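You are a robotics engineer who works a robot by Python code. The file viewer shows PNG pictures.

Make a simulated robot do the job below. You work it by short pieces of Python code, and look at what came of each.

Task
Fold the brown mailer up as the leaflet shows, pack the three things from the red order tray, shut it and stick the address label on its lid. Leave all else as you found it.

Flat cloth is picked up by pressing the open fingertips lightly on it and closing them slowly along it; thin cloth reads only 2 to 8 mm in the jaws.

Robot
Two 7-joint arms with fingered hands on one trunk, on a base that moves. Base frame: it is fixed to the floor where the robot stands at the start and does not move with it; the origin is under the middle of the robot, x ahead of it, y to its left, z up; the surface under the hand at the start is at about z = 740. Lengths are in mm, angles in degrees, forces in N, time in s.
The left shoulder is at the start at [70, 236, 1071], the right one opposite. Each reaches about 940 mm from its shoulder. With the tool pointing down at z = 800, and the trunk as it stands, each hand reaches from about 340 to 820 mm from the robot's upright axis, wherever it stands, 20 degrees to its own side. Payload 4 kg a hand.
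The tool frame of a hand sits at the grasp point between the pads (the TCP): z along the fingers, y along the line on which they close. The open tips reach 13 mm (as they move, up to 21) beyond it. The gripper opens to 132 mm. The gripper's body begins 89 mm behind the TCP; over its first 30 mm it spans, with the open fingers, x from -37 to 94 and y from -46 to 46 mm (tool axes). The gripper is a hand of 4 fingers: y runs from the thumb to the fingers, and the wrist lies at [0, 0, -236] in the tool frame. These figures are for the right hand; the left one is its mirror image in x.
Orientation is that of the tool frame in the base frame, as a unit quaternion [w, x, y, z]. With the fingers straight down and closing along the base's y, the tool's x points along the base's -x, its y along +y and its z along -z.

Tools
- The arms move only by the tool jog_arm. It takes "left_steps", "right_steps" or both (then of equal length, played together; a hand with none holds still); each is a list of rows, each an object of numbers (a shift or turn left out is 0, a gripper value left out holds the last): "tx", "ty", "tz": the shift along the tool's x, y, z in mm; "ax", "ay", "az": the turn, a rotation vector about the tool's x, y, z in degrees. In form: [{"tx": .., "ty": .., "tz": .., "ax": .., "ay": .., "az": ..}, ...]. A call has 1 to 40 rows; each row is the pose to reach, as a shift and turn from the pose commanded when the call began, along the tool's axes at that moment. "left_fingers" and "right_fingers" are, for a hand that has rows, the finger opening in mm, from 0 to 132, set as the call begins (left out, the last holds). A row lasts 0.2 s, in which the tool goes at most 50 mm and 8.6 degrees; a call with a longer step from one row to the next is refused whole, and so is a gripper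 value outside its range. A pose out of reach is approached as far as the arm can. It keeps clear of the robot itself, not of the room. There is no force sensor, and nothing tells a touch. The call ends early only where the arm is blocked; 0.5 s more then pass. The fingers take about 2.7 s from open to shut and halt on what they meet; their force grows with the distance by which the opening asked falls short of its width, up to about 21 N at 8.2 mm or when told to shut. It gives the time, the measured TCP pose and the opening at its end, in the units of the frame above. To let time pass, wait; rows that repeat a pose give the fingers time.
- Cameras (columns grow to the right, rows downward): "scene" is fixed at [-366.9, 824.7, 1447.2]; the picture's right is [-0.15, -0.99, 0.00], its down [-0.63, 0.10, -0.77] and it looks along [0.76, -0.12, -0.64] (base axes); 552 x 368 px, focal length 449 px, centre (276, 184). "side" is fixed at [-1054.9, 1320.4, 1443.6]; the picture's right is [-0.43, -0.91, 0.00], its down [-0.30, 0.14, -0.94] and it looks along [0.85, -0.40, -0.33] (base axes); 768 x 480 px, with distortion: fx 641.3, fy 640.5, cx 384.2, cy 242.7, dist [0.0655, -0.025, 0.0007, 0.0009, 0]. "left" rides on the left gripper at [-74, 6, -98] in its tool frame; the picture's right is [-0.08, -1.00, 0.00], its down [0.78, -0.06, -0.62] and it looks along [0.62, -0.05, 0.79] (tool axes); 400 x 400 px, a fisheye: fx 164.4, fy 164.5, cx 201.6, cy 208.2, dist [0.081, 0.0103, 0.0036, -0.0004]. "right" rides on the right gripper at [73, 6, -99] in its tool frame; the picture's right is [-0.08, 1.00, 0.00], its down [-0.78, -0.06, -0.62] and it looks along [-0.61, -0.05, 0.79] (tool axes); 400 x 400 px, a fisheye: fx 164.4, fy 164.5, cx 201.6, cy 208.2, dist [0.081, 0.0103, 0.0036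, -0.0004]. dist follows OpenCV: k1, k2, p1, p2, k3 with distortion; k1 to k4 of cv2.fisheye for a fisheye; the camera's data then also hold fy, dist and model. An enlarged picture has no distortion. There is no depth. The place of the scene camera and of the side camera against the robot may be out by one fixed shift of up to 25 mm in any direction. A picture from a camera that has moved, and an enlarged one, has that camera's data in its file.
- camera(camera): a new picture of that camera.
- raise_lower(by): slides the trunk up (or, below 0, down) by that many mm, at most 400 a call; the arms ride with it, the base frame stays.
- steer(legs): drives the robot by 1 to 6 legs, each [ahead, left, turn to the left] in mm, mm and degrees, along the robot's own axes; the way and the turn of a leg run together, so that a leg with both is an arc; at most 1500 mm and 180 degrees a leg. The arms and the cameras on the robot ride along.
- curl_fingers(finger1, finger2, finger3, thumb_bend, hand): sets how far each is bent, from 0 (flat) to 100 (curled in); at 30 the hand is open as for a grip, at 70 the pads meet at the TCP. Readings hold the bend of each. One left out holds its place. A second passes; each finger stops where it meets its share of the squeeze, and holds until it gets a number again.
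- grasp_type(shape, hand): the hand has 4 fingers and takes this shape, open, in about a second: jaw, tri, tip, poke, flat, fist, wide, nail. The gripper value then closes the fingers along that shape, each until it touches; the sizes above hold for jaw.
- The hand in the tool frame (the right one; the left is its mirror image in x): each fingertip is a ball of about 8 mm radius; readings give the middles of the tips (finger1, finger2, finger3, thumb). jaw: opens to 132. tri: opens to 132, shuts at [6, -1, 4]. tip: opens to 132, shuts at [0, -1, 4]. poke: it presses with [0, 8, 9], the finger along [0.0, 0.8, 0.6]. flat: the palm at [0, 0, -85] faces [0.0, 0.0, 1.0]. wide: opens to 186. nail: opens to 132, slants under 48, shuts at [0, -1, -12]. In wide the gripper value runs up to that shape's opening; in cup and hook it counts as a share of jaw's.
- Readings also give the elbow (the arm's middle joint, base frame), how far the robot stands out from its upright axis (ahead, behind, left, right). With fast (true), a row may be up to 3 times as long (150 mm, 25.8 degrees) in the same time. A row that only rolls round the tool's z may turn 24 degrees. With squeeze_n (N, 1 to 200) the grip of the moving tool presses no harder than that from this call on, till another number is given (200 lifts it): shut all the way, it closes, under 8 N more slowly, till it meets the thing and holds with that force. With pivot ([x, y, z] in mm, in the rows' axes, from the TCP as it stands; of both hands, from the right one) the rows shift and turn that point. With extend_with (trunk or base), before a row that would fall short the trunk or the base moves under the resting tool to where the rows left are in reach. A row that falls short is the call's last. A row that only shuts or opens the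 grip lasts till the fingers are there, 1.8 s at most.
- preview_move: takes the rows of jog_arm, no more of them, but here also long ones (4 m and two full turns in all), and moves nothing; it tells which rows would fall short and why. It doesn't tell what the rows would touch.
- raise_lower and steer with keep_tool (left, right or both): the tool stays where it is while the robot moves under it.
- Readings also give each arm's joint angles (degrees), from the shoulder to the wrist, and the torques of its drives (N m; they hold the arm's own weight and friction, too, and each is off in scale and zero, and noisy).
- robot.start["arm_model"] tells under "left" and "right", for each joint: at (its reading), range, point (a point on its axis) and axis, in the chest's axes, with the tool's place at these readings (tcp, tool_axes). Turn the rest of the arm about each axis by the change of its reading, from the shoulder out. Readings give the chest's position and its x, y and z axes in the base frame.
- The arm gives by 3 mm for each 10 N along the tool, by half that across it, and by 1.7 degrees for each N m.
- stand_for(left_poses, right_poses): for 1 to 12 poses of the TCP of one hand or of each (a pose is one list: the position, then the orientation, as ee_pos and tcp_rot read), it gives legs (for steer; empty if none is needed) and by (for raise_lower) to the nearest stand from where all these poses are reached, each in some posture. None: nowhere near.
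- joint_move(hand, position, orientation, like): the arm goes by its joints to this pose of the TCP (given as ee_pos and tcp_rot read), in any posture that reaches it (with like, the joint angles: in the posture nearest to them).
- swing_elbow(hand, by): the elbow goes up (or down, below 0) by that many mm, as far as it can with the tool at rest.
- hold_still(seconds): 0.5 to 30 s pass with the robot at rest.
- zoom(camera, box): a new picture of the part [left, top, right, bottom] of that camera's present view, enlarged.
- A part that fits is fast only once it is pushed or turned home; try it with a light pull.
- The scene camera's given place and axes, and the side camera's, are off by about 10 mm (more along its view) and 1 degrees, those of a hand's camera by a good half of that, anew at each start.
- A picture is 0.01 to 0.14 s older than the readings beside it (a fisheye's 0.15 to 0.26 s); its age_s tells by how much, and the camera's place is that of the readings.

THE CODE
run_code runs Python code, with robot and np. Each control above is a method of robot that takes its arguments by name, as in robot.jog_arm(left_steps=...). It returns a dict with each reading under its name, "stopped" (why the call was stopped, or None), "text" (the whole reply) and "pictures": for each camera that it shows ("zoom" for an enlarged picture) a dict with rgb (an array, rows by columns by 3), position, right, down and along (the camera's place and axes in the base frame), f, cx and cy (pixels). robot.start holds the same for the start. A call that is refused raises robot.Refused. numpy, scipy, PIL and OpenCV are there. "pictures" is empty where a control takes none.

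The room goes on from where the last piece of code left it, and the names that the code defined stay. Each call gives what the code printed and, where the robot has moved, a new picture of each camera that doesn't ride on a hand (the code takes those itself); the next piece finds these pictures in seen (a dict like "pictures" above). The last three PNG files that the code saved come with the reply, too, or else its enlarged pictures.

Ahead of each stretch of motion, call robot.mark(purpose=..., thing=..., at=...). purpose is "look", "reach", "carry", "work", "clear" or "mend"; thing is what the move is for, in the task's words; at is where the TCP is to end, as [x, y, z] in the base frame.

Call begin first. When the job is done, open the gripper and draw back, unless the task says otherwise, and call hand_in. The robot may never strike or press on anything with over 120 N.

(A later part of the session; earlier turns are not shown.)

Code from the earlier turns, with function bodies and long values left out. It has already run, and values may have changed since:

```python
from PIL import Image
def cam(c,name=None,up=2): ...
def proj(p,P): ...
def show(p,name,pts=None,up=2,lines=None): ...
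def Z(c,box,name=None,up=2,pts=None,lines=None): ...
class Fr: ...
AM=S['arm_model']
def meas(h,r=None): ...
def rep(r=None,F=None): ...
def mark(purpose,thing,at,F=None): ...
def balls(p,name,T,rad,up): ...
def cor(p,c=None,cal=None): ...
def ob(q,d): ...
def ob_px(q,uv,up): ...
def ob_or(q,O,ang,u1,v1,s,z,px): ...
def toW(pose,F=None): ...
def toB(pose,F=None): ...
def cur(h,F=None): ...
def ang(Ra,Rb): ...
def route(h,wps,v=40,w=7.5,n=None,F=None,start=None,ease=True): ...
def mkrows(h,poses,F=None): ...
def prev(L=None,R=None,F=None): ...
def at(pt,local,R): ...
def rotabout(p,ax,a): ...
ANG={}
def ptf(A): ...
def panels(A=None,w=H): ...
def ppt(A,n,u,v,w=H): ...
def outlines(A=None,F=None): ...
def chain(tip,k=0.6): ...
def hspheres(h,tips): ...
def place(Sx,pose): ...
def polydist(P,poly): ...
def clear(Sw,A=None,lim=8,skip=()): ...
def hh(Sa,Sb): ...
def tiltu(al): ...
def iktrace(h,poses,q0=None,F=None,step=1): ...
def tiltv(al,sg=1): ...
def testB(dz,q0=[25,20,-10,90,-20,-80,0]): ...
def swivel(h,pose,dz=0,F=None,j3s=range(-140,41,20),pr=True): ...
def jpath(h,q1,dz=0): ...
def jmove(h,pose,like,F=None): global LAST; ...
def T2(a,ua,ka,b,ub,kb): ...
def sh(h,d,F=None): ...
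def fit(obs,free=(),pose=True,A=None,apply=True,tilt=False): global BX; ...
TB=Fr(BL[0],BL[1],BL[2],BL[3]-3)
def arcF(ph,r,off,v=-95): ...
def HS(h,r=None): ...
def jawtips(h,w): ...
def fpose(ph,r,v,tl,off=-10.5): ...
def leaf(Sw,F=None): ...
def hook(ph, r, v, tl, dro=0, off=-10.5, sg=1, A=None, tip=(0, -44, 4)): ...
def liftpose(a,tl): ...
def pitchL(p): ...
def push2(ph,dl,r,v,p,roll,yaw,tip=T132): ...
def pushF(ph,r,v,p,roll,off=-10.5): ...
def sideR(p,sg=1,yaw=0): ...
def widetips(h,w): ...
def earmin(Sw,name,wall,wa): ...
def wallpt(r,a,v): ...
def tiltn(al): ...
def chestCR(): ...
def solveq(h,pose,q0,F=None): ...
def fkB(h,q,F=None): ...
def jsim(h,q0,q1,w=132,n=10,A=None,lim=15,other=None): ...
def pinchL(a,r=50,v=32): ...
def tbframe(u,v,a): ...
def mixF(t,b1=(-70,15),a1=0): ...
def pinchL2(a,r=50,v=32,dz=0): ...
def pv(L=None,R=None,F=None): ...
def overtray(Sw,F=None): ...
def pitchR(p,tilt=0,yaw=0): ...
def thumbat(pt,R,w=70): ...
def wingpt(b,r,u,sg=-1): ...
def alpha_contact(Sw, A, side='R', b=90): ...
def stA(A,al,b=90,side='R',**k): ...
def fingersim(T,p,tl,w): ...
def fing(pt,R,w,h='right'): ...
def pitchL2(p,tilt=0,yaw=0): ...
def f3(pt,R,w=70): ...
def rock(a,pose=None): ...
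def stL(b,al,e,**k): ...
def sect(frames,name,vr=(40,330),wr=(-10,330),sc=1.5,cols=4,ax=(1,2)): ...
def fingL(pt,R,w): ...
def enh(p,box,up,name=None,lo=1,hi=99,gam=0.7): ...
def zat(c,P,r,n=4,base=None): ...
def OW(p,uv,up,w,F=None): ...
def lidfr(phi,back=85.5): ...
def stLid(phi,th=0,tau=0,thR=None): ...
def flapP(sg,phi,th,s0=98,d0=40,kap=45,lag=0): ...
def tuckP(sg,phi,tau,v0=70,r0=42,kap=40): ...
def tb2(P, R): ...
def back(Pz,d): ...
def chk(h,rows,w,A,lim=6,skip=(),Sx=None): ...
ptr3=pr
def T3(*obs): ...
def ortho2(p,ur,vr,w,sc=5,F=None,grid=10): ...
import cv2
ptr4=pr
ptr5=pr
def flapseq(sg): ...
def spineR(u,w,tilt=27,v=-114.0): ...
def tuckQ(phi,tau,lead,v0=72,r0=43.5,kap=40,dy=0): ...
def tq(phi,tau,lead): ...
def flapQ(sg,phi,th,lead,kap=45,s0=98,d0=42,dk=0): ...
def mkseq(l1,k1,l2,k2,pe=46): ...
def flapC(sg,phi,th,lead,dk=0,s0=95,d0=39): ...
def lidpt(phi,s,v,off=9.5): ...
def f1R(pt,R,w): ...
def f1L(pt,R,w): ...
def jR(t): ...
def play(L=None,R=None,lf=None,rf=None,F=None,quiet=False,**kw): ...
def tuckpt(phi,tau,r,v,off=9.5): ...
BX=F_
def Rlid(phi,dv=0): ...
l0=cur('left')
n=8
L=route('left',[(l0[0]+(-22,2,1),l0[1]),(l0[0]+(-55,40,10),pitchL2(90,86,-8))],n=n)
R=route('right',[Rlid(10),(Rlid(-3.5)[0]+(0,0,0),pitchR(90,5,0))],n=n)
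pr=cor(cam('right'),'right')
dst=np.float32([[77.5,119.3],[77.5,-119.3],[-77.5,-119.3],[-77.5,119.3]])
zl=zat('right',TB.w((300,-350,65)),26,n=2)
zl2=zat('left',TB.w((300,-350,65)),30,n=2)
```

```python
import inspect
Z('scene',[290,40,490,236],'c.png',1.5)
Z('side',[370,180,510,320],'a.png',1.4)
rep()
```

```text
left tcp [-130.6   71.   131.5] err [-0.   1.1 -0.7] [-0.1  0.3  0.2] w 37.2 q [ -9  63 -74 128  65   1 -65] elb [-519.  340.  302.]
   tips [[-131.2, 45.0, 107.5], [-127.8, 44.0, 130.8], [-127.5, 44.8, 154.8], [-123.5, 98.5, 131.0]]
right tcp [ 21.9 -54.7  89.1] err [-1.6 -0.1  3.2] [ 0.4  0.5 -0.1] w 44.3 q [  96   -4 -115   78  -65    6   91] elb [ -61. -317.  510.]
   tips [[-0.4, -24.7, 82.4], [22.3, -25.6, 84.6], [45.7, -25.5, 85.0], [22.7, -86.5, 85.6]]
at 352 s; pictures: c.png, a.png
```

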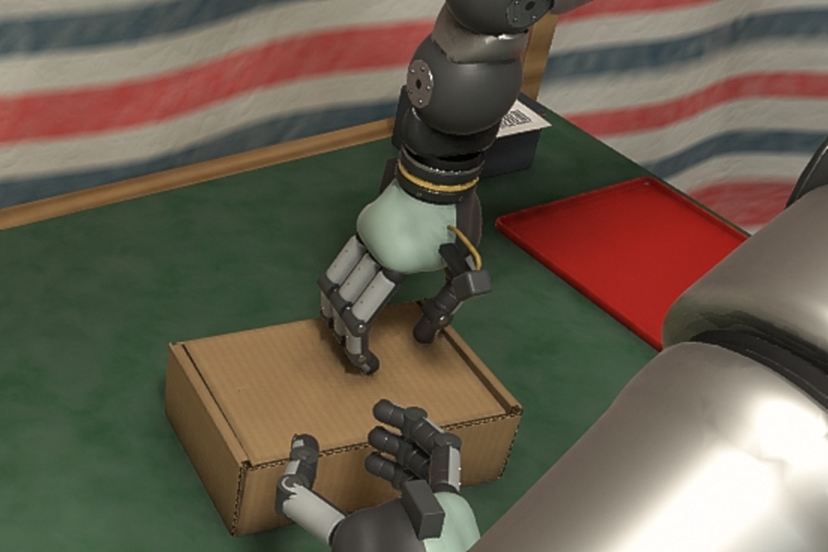

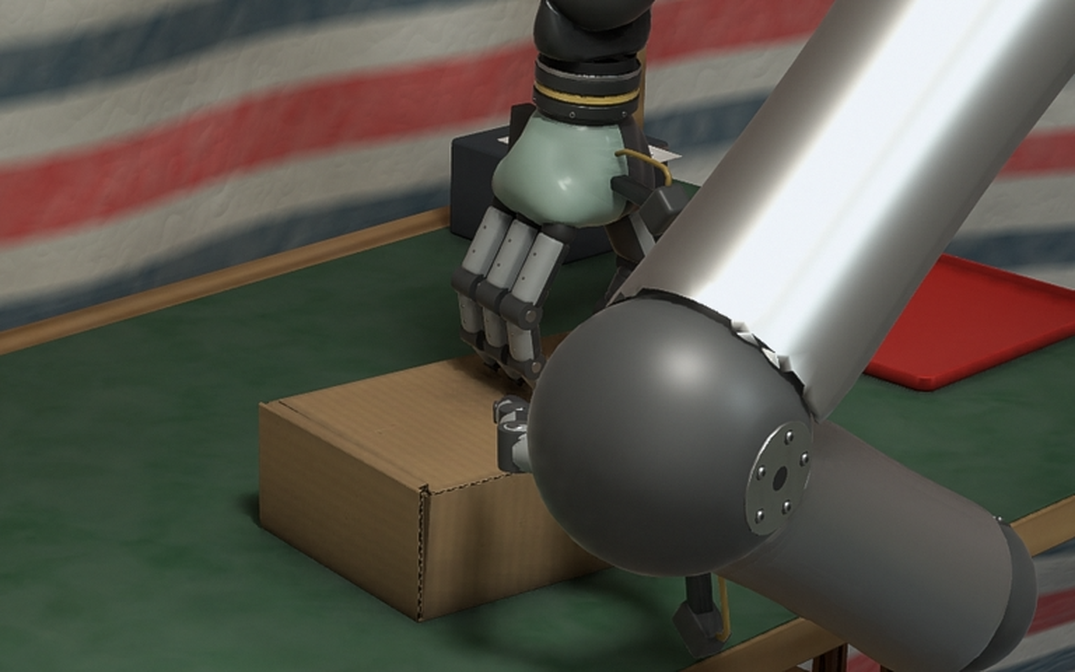

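```python
show(zl,'a.png',None,2.5)
show(zl2,'b.png',None,2.5)
show(ptr3,'c.png',None,2.5)
print(TB.b(zl['position']),TB.b(zl2['position']),TB.b(ptr3['position']))
for k in ['pl0', 'pr0', 'ps0', 'pd0', 'pA', 'pB', 'pC', 'pE', 'pF', 'a', 'sc', 'sd', 'pr1', 'pl1', 'pr', 'pl', 'ps', 'pc', 'ts', 'ptray_r', 'ps2', 'pc2', 'pr2', 'p2', 'ptray2', 'z1', 'z2', 'z3', 'z', 'tr1', 'ptr3', 'tr2', 'tr3', 'ts2', 'ptr4', 'ptr5', 'l1', 'l2', 'l3', 'zl', 'zl2']:
    p=globals()[k]
    uv=proj(p,[TB.w((300,-350,70))])[0]
    print(k,np.asarray(p['rgb']).shape,TB.b(p['position']).round(0),round(p['f']),uv.round(0), 'nom' in p)
```

```text
[-88.32  -1.17 190.86] [-247.53  162.36   71.35] [ -14.02 -402.58  208.15]
pl0 (400, 400, 3) [-15. -42. 384.] 164 [343. -86.] False
pr0 (400, 400, 3) [ -76. -436.  309.] 164 [286. 249.] False
ps0 (368, 552, 3) [-636.  569.  705.] 973 [378. -13.] False
pd0 (480, 768, 3) [-1152.  1242.   702.] 2353 [444. -15.] False
pA (368, 552, 3) [-636.  569.  705.] 2033 [ 860. -316.] False
pB (480, 768, 3) [-1152.  1242.   702.] 3981 [522. 162.] False
pC (400, 400, 3) [-15. -42. 384.] 588 [  9823. -18922.] False
pE (368, 552, 3) [-636.  569.  705.] 3006 [-252.  193.] False
pF (480, 768, 3) [-1152.  1242.   702.] 7111 [-593.  532.] False
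a (480, 768, 3) [-1138.  1234.   704.] 3078 [519. -31.] True
sc (368, 552, 3) [-639.  583.  709.] 1550 [ 425. -165.] True
sd (480, 768, 3) [-1138.  1234.   704.] 641 [448. 214.] True
pr1 (400, 400, 3) [-76. -52. 307.] 164 [111. 265.] False
pl1 (400, 400, 3) [-130.  344.  383.] 164 [476.  23.] False
pr (400, 400, 3) [-88.  -1. 191.] 164 [108. 300.] True
pl (400, 400, 3) [-204.   96.   59.] 164 [ 88. 116.] True
ps (480, 768, 3) [-1138.  1234.   704.] 2281 [414.  48.] True
pc (368, 552, 3) [-639.  583.  709.] 1033 [329. -19.] True
ts (480, 768, 3) [-1138.  1234.   704.] 6166 [-396.   63.] True
ptray_r (400, 400, 3) [ -44. -219.  145.] 164 [279. 175.] True
ps2 (480, 768, 3) [-1138.  1234.   704.] 6842 [ 738. -655.] True
pc2 (368, 552, 3) [-639.  583.  709.] 2362 [ 714. -568.] True
pr2 (400, 400, 3) [-124.  -44.  122.] 186 [ 55. 457.] True
p2 (480, 768, 3) [-1138.  1234.   704.] 5127 [ 530. -331.] True
ptray2 (400, 400, 3) [-129. -113.  199.] 164 [126. 301.] True
z1 (400, 400, 3) [-118. -104.  188.] 192 [-124.  553.] False
z2 (400, 400, 3) [-120.  186.  188.] 192 [ 87. 535.] False
z3 (480, 768, 3) [-1138.  1234.   704.] 10145 [ 610. -803.] True
z (400, 400, 3) [-215.  -93.   66.] 623 [-308.  157.] True
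tr1 (400, 400, 3) [-121. -115.  196.] 331 [410. 334.] True
ptr3 (400, 400, 3) [ -14. -403.  208.] 164 [171. 280.] True
tr2 (400, 400, 3) [ -14. -403.  208.] 440 [237. 538.] True
tr3 (400, 400, 3) [ -14. -403.  208.] 174 [338. 453.] True
ts2 (480, 768, 3) [-1138.  1234.   704.] 4973 [-168.   -4.] True
ptr4 (400, 400, 3) [  76. -465.  153.] 164 [303. 278.] True
ptr5 (400, 400, 3) [ -41. -451.  152.] 164 [289. 309.] True
l1 (368, 552, 3) [-639.  583.  709.] 2120 [1372. -425.] True
l2 (368, 552, 3) [-639.  583.  709.] 2851 [1756. -292.] True
l3 (480, 768, 3) [-1138.  1234.   704.] 5594 [1784. -579.] True
zl (400, 400, 3) [-88.  -1. 191.] 760 [221. 187.] True
zl2 (400, 400, 3) [-248.  162.   71.] 629 [230. 238.] True
at 352 s; pictures: a.png, b.png, c.png
```

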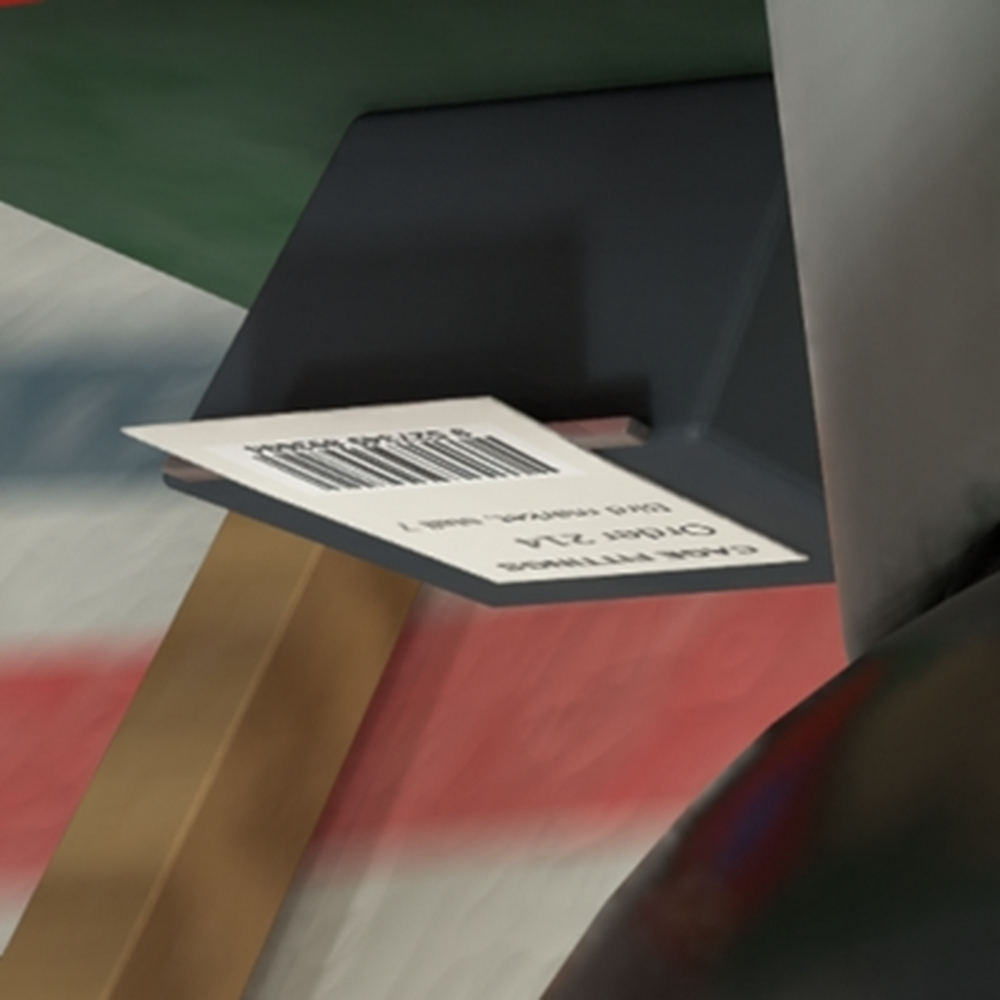

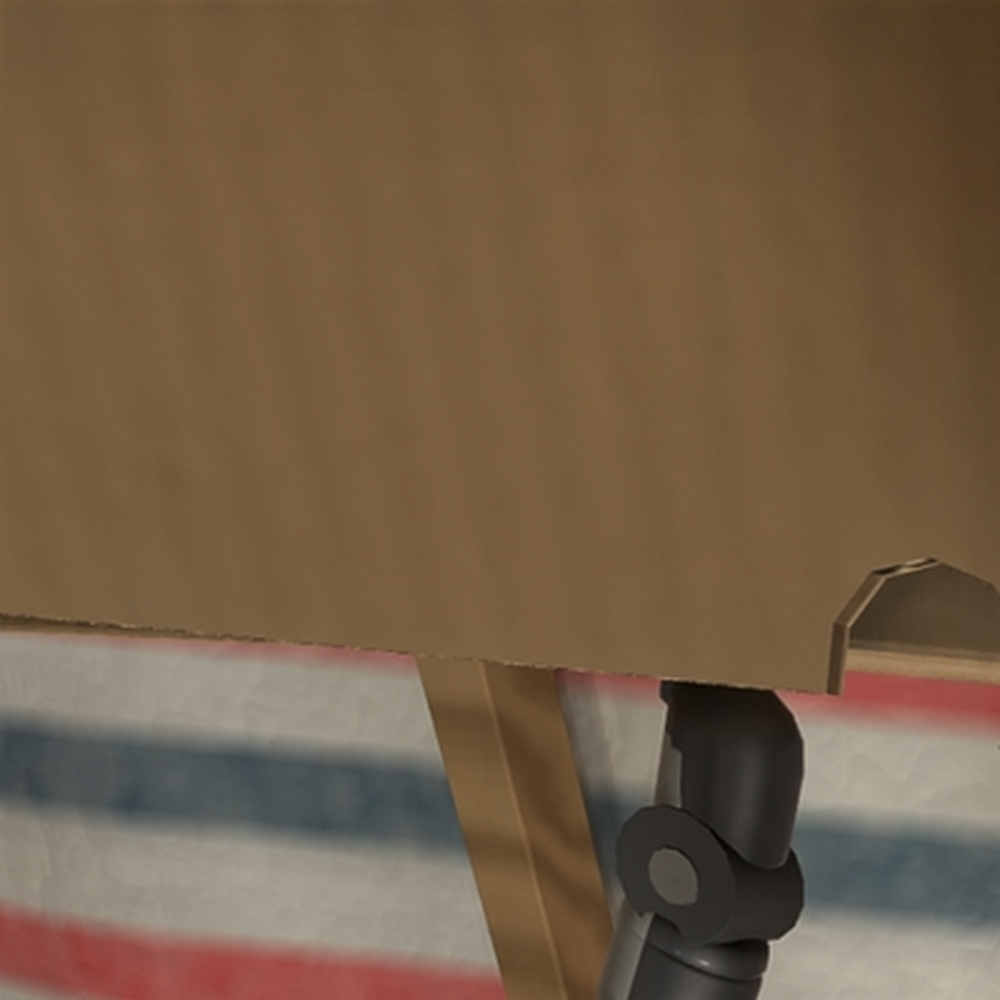

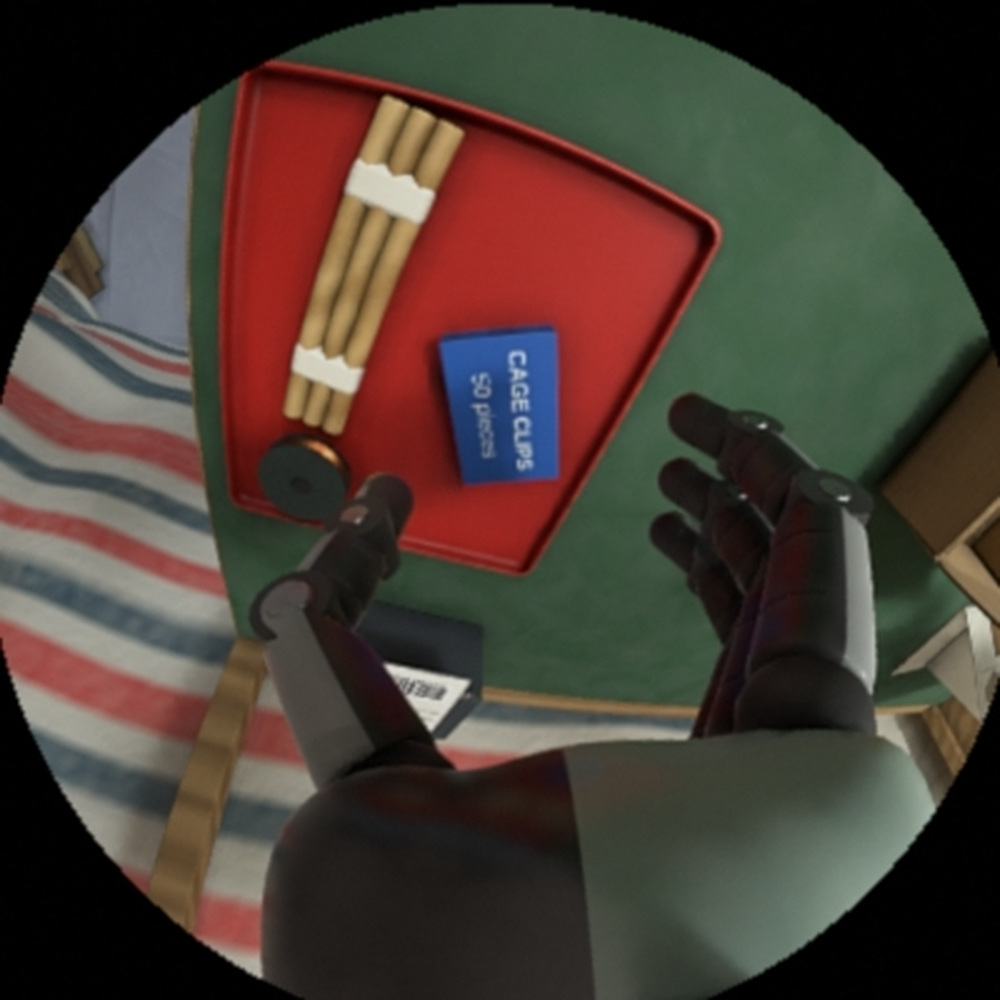

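```python
def crop(p,box,up,name):
    im=Image.fromarray(np.asarray(p['rgb']).astype(np.uint8)).crop(box);im=im.resize((im.width*up,im.height*up),Image.LANCZOS);im.save(name)
crop(ptr4,(240,220,360,340),8,'a.png')
crop(ptr5,(230,250,350,370),8,'b.png')
zs_=[Z('scene',[385,50,445,110]) for i in range(4)]
lsc=dict(zs_[0],rgb=np.mean([np.asarray(q['rgb'],float) for q in zs_],0));show(lsc,'c.png',None,2.5);print(lsc['rgb'].shape)
```

```text
(368, 552, 3)
at 352 s; pictures: a.png, b.png, c.png
```

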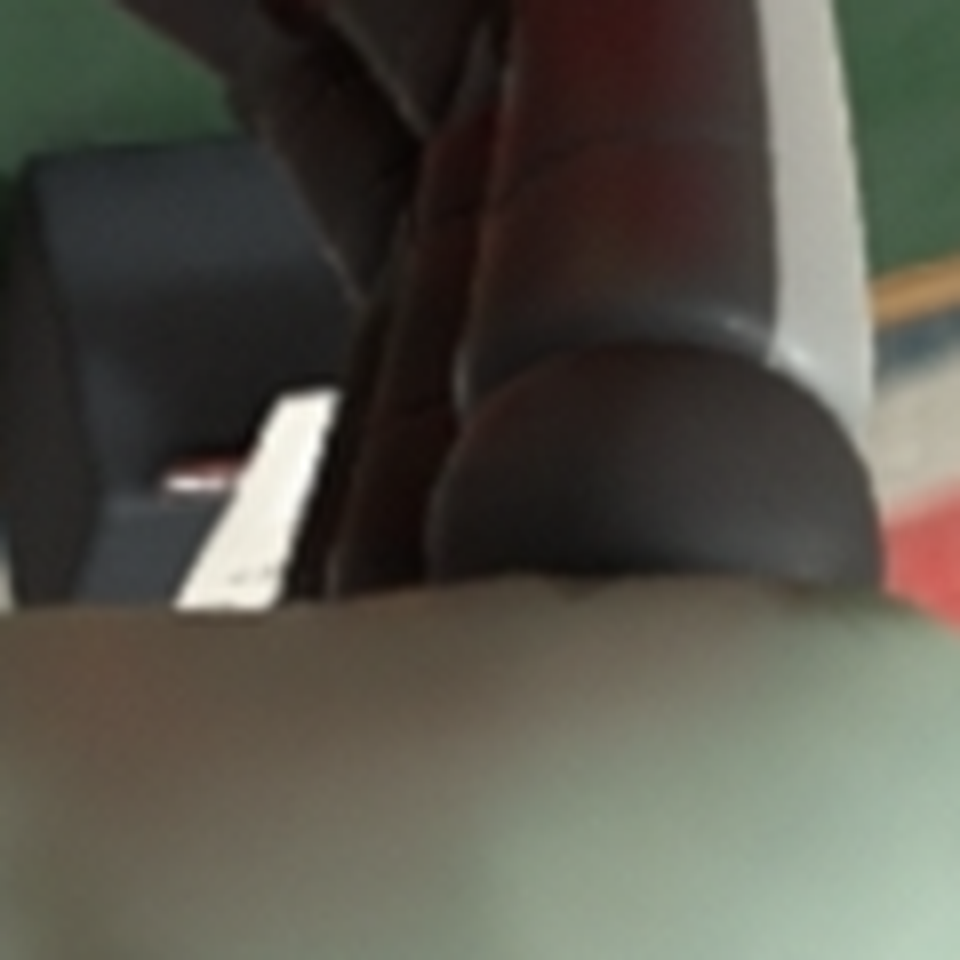

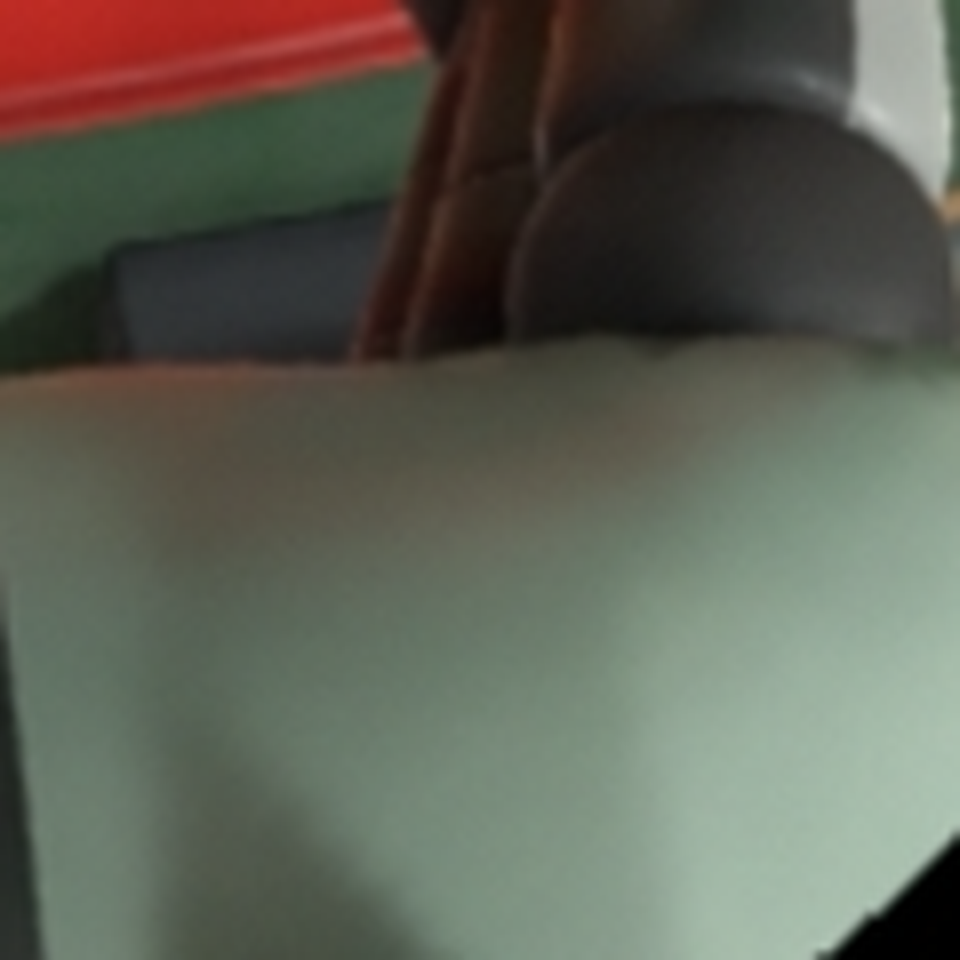

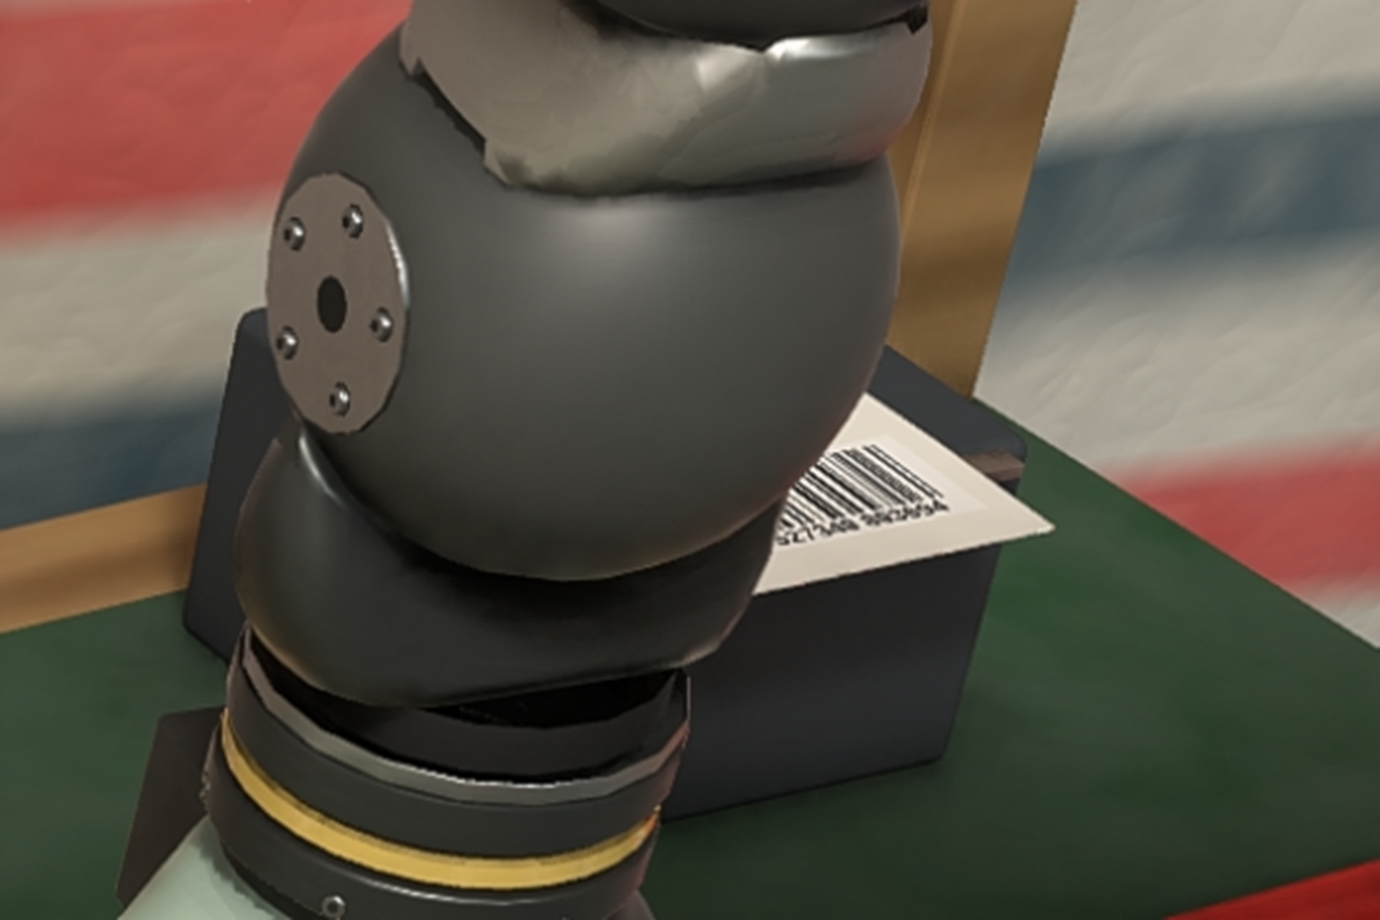

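```python
print('near right',T3((lsc,(1055,528),2.5),(zl,(121,430),2.5)))
print('near right3',T3((lsc,(1055,528),2.5),(zl,(121,430),2.5),(ptr4,(240*8+280,220*8+397),8)))
print('near left',T3((ptr3,(471,680),2.5),(zl,(492,397),2.5)))
print('disp top near right',T3((lsc,(1030,440),2.5),(zl,(163,480),2.5)))
print('disp bottom near right',T3((lsc,(945,760),2.5),(zl,(355,115),2.5),(ptr4,(240*8+28,220*8+158),8)))
X,_=T3((lsc,(1055,528),2.5),(zl,(121,430),2.5),(ptr4,(240*8+280,220*8+397),8))
for w in (X[2]-3,X[2],X[2]+3):
    C4=np.array([OW(zl,uv,2.5,w) for uv in [(121,430),(492,397),(807,560),(499,583)]]);print(w,C4.round(1).tolist(),np.linalg.norm(C4-np.roll(C4,-1,0),axis=1).round(1))
print(OW(lsc,(945,760),2.5,0),OW(lsc,(670,820),2.5,0),OW(lsc,(183,625),2.5,0))
```

```text
near right (array([ 256.8, -412.5,   69.2]), array([0.1, 0.1]))
near right3 (array([ 250.3, -405.2,   72. ]), array([1.6, 0.7, 1.1]))
near left (array([ 253.4, -328.1,   70.8]), array([0.9, 0.9]))
disp top near right (array([ 291.3, -436.4,   67.4]), array([0.5, 0.5]))
disp bottom near right (array([ 282.3, -427. ,   -1. ]), array([1.6, 1.2, 0.6]))
69.0 [[257.5, -413.1, 69.0], [261.1, -334.9, 69.0], [382.9, -345.1, 69.0], [378.2, -422.2, 69.0]] [ 78.2 122.2  77.3 121.1]
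72.0 [[248.9, -403.0, 72.0], [252.5, -326.7, 72.0], [371.3, -336.6, 72.0], [366.7, -411.9, 72.0]] [ 76.3 119.2  75.4 118.1]
75.0 [[240.4, -392.8, 75.0], [243.9, -318.5, 75.0], [359.7, -328.1, 75.0], [355.3, -401.5, 75.0]] [ 74.4 116.2  73.5 115.1]
[ 282.97 -428.47    0.  ] [ 286.94 -359.65    0.  ] [ 396.16 -317.3     0.  ]
at 352 s; pictures: none, as the robot has not moved
```

```python
for w in (0,10,20,30,44):
    T=jawtips('right',w)
    print(w,'finger',np.round(chain(list(T[1])+[True]),0).tolist(),'thumb',np.round(chain(list(T[3])+[False]),0).tolist())
print(AM['right']['range'],AM['left']['range'])
qR=np.array([96,-4,-115,78,-65,6,91.])
for p in (10,20,30,40):
    Pg=tb2((262,-367,72),pitchR(p,0,-94.3))
    q,e=solveq('right',Pg,qR);print('grasp',p,q.round(0),round(e,1))
    Pp=(np.array([-45,-20.4,97.]),pitchR(p,0,-90))
    q2,e=solveq('right',Pp,q);print('place',p,q2.round(0),round(e,1))
```

```text
0 finger [[0.0, 27.0, -89.0], [0.0, 40.0, -39.0], [0.0, 25.0, -9.0], [0.0, 8.0, 5.0]] thumb [[0.0, -27.0, -89.0], [0.0, -42.0, -39.0], [0.0, -27.0, -9.0], [0.0, -9.0, 4.0]]
10 finger [[0.0, 27.0, -89.0], [0.0, 44.0, -40.0], [0.0, 30.0, -9.0], [0.0, 13.0, 5.0]] thumb [[0.0, -27.0, -89.0], [0.0, -45.0, -40.0], [0.0, -32.0, -10.0], [0.0, -15.0, 4.0]]
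20 finger [[0.0, 27.0, -89.0], [0.0, 47.0, -41.0], [0.0, 34.0, -10.0], [0.0, 18.0, 5.0]] thumb [[0.0, -27.0, -89.0], [0.0, -48.0, -42.0], [0.0, -36.0, -10.0], [0.0, -20.0, 4.0]]
30 finger [[0.0, 27.0, -89.0], [0.0, 50.0, -42.0], [0.0, 39.0, -10.0], [0.0, 23.0, 5.0]] thumb [[0.0, -27.0, -89.0], [0.0, -51.0, -43.0], [0.0, -40.0, -11.0], [0.0, -24.0, 4.0]]
44 finger [[0.0, 27.0, -89.0], [0.0, 53.0, -44.0], [0.0, 45.0, -12.0], [0.0, 30.0, 5.0]] thumb [[0.0, -27.0, -89.0], [0.0, -54.0, -45.0], [0.0, -46.0, -12.0], [0.0, -32.0, 4.0]]
[[-66.0, 170.0], [-23.0, 147.0], [-147.0, 147.0], [2.0, 144.0], [-84.0, 84.0], [-115.0, 115.0], [-172.0, 172.0]] [[-66.0, 170.0], [-23.0, 147.0], [-147.0, 147.0], [2.0, 144.0], [-84.0, 84.0], [-115.0, 115.0], [-172.0, 172.0]]
grasp 10 [  66.   33. -123.   65.   37.  -41.   97.] 0.0
place 10 [  2. -16. -75.  76.  84.  -8.  -3.] 0.0
grasp 20 [  74.   36. -123.   72.   18.  -42.  107.] 0.0
place 20 [  1. -17. -72.  83.  84. -17. -11.] 0.0
grasp 30 [  78.   38. -118.   74.   -2.  -37.  114.] 0.0
place 30 [  57.   -2. -109.   98.    1. -108.  111.] 0.0
grasp 40 [  80.   37. -112.   72.  -19.  -30.  119.] 0.0
place 40 [  47.    1.  -92.  100.  -10. -106.  106.] 0.0
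at 352 s; pictures: none, as the robot has not moved
```

```python
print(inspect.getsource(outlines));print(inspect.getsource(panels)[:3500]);print(ANG)
A_=stLid(0,88,88)
def avgZ(c,box,n=4):
    zs=[Z(c,box) for i in range(n)];return dict(zs[0],rgb=np.mean([np.asarray(q['rgb'],float) for q in zs],0))
bsc=avgZ('scene',[290,140,440,240]);bsd=avgZ('side',[370,235,474,300])
show(bsc,'a.png',None,2.5);show(bsd,'b.png',None,1.8)
```

```text
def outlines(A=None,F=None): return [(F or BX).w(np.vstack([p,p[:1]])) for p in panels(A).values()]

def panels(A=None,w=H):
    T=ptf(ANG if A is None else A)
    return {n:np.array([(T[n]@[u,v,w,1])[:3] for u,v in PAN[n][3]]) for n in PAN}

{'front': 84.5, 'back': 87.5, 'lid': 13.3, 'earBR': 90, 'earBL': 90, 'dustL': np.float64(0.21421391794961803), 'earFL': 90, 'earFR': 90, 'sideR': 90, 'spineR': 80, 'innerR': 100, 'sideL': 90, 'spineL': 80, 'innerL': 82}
at 352 s; pictures: a.png, b.png
```

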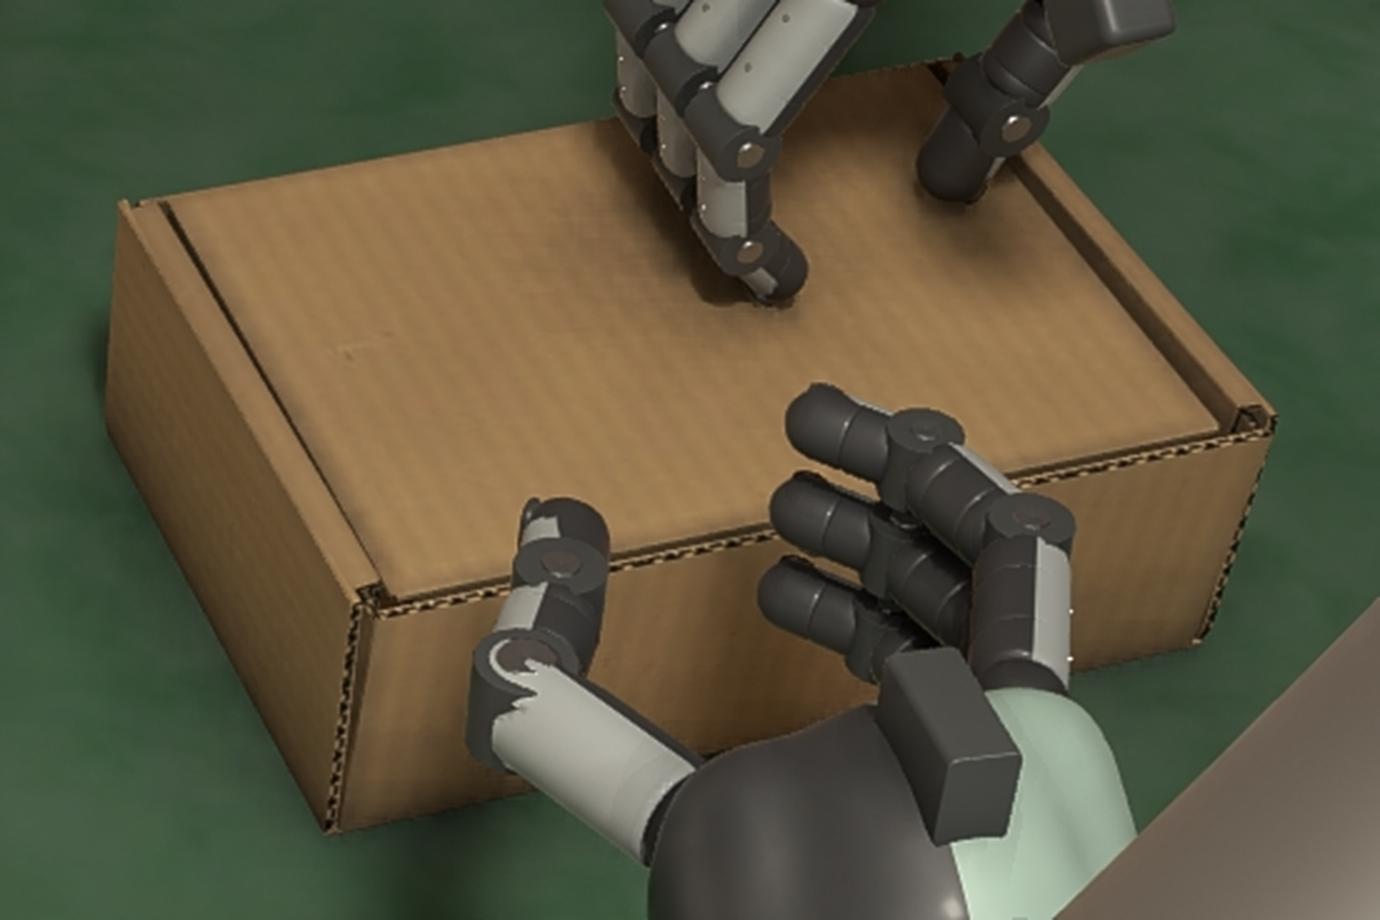

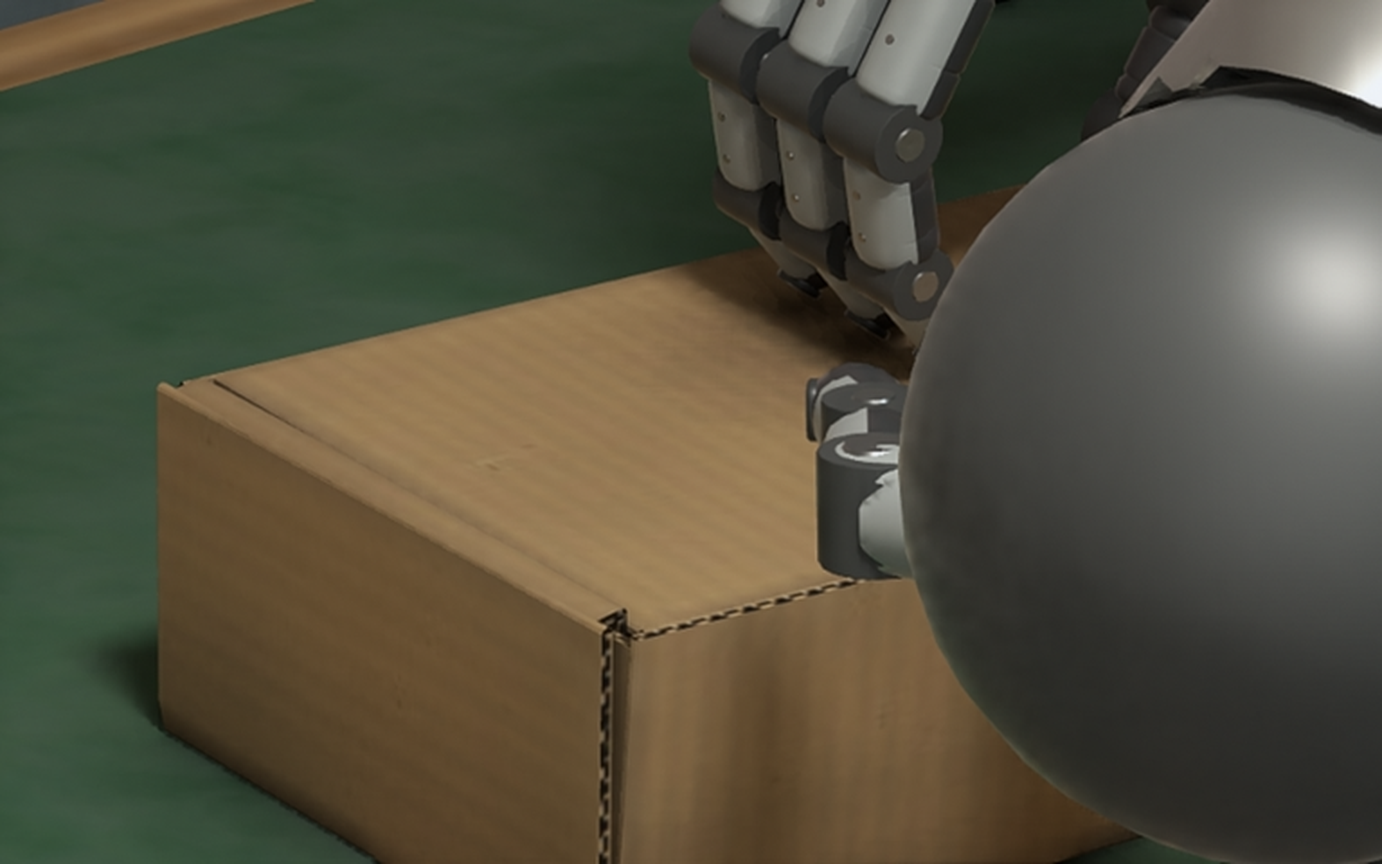

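```python
for n,uv,w in [('BL top',(118,203),76),('BL bottom',(105,430),0),('FL bottom',(325,835),0),('FL top',(355,600),76),('FR top',(1278,417),76),('FR bottom',(1200,645),0),('BR top',(960,55),76),('lid FL',(397,597),73),('lid FR',(1218,430),73),('lid BL',(172,203),76),('lid BR',(925,66),76)]:
    print(n,OW(bsc,uv,2.5,w,BX).round(1))
for n,uv,w in [('BL top',(160,386),76),('BL bottom',(160,730),0),('FL top',(600,626),76),('lid BL',(228,381),76)]:
    print(n,OW(bsd,uv,1.8,w,BX).round(1))
P_=panels(A_)
for n in ('sideL','sideR','lid'): print(n,P_[n].round(1).tolist())
R0=cur('right')
def RL(p,yaw=0): return pitchR(p,0,-90+yaw)
LY=-4.3
gp=tb2((262,-367,72),RL(15,LY))
pre=back(gp,70)
print(gp[0],pre[0])
wp=[(R0[0]+[0,0,25],R0[1]),tb2((60,-180,170),pitchR(65,0,-55)),tb2((150,-345,125),pitchR(25,0,-90)),pre,gp]
rows=route('right',wp);print(len(rows));print(pv(R=rows))
iktrace('right',rows,step=2)
```

```text
BL top [ 82.4 117.6  76. ]
BL bottom [ 82.8 116.7   0. ]
FL bottom [-71.8 118.3   0. ]
FL top [-71.7 118.1  76. ]
FR top [ -76.6 -119.1   76. ]
FR bottom [ -75.1 -118.1    0. ]
BR top [  78.9 -120.7   76. ]
lid FL [-70.7 107.   73. ]
lid FR [ -73.7 -105.2   73. ]
lid BL [ 78.5 104.5  76. ]
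lid BR [  77.1 -109.1   76. ]
BL top [ 83.3 115.7  76. ]
BL bottom [ 82.5 116.5   0. ]
FL top [-69.3 116.8  76. ]
lid BL [ 77.9 102.6  76. ]
sideL [[77.4, 117.8, 1.5], [77.4, 117.8, 75.9], [-77.4, 117.8, 75.9], [-77.4, 117.8, 1.5]]
sideR [[77.4, -117.8, 1.5], [77.4, -117.8, 75.9], [-77.4, -117.8, 75.9], [-77.4, -117.8, 1.5]]
lid [[79.3, 107.0, 76.4], [-69.7, 107.0, 76.4], [-69.7, -107.0, 76.4], [79.3, -107.0, 76.4]]
[ 335.69 -373.69   72.  ] [ 268.21 -377.99   90.12]
20
every row is in reach
0 e0.0 m16 [  98   -7 -116   76  -66    9   92] [ -64. -313.  519.]
2 e0.0 m20 [ 102    0 -114   85  -64    6  104] [ -54. -357.  540.]
4 e0.0 m22 [ 102   13 -111   96  -62    0  114] [ -47. -435.  543.]
6 e0.0 m23 [  99   27 -107  102  -61   -7  118] [ -55. -518.  525.]
8 e0.0 m24 [  93   39 -100  106  -60  -15  120] [ -77. -584.  490.]
10 e0.0 m28 [ 77  49 -85 112 -56 -33 114] [-117. -638.  425.]
12 e0.0 m30 [ 43  53 -53 114 -41 -48  91] [-189. -667.  325.]
14 e0.0 m34 [ 20  48 -39 110  -5 -49  59] [-250. -654.  255.]
16 e0.0 m50 [ 18  37 -42  94  22 -33  40] [-256. -603.  211.]
18 e0.0 m53 [ 27  30 -46  75  22 -24  43] [-212. -559.  213.]
19 e0.0 m52 [ 30  29 -48  70  21 -23  46] [-196. -552.  220.]
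at 352 s; pictures: scene, side
```

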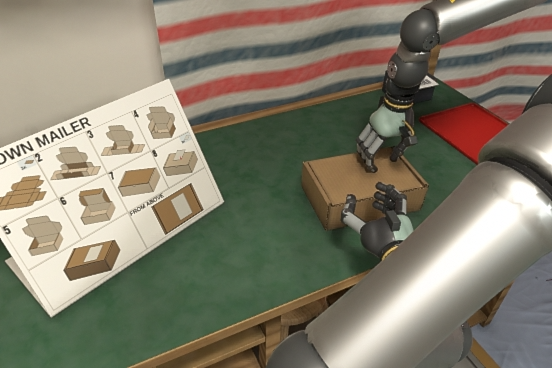

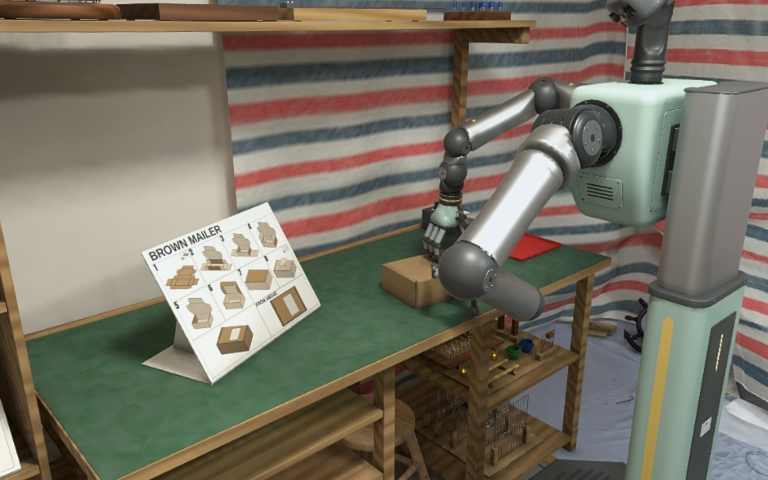

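```python
ANG.update(A_)
_=fit([(bsc,(118,203),2.5,'sideL',None)][:0] or [],apply=False) if False else None
o=BX.w((3.4,-0.8,0));BX=Fr(o[0],o[1],BX.a-0.9,TB.o[2]);print(TB.b(BX.o),BX.a-TB.a)
show(bsc,'a.png',None,2.0,[l for l in outlines(A_)])
lf_=avgZ('scene',[130,130,230,240]);show(lf_,'b.png',None,2.5)
```

```text
[-15.55  48.24   0.  ] -8.84614319921404
at 352 s; pictures: a.png, b.png
```

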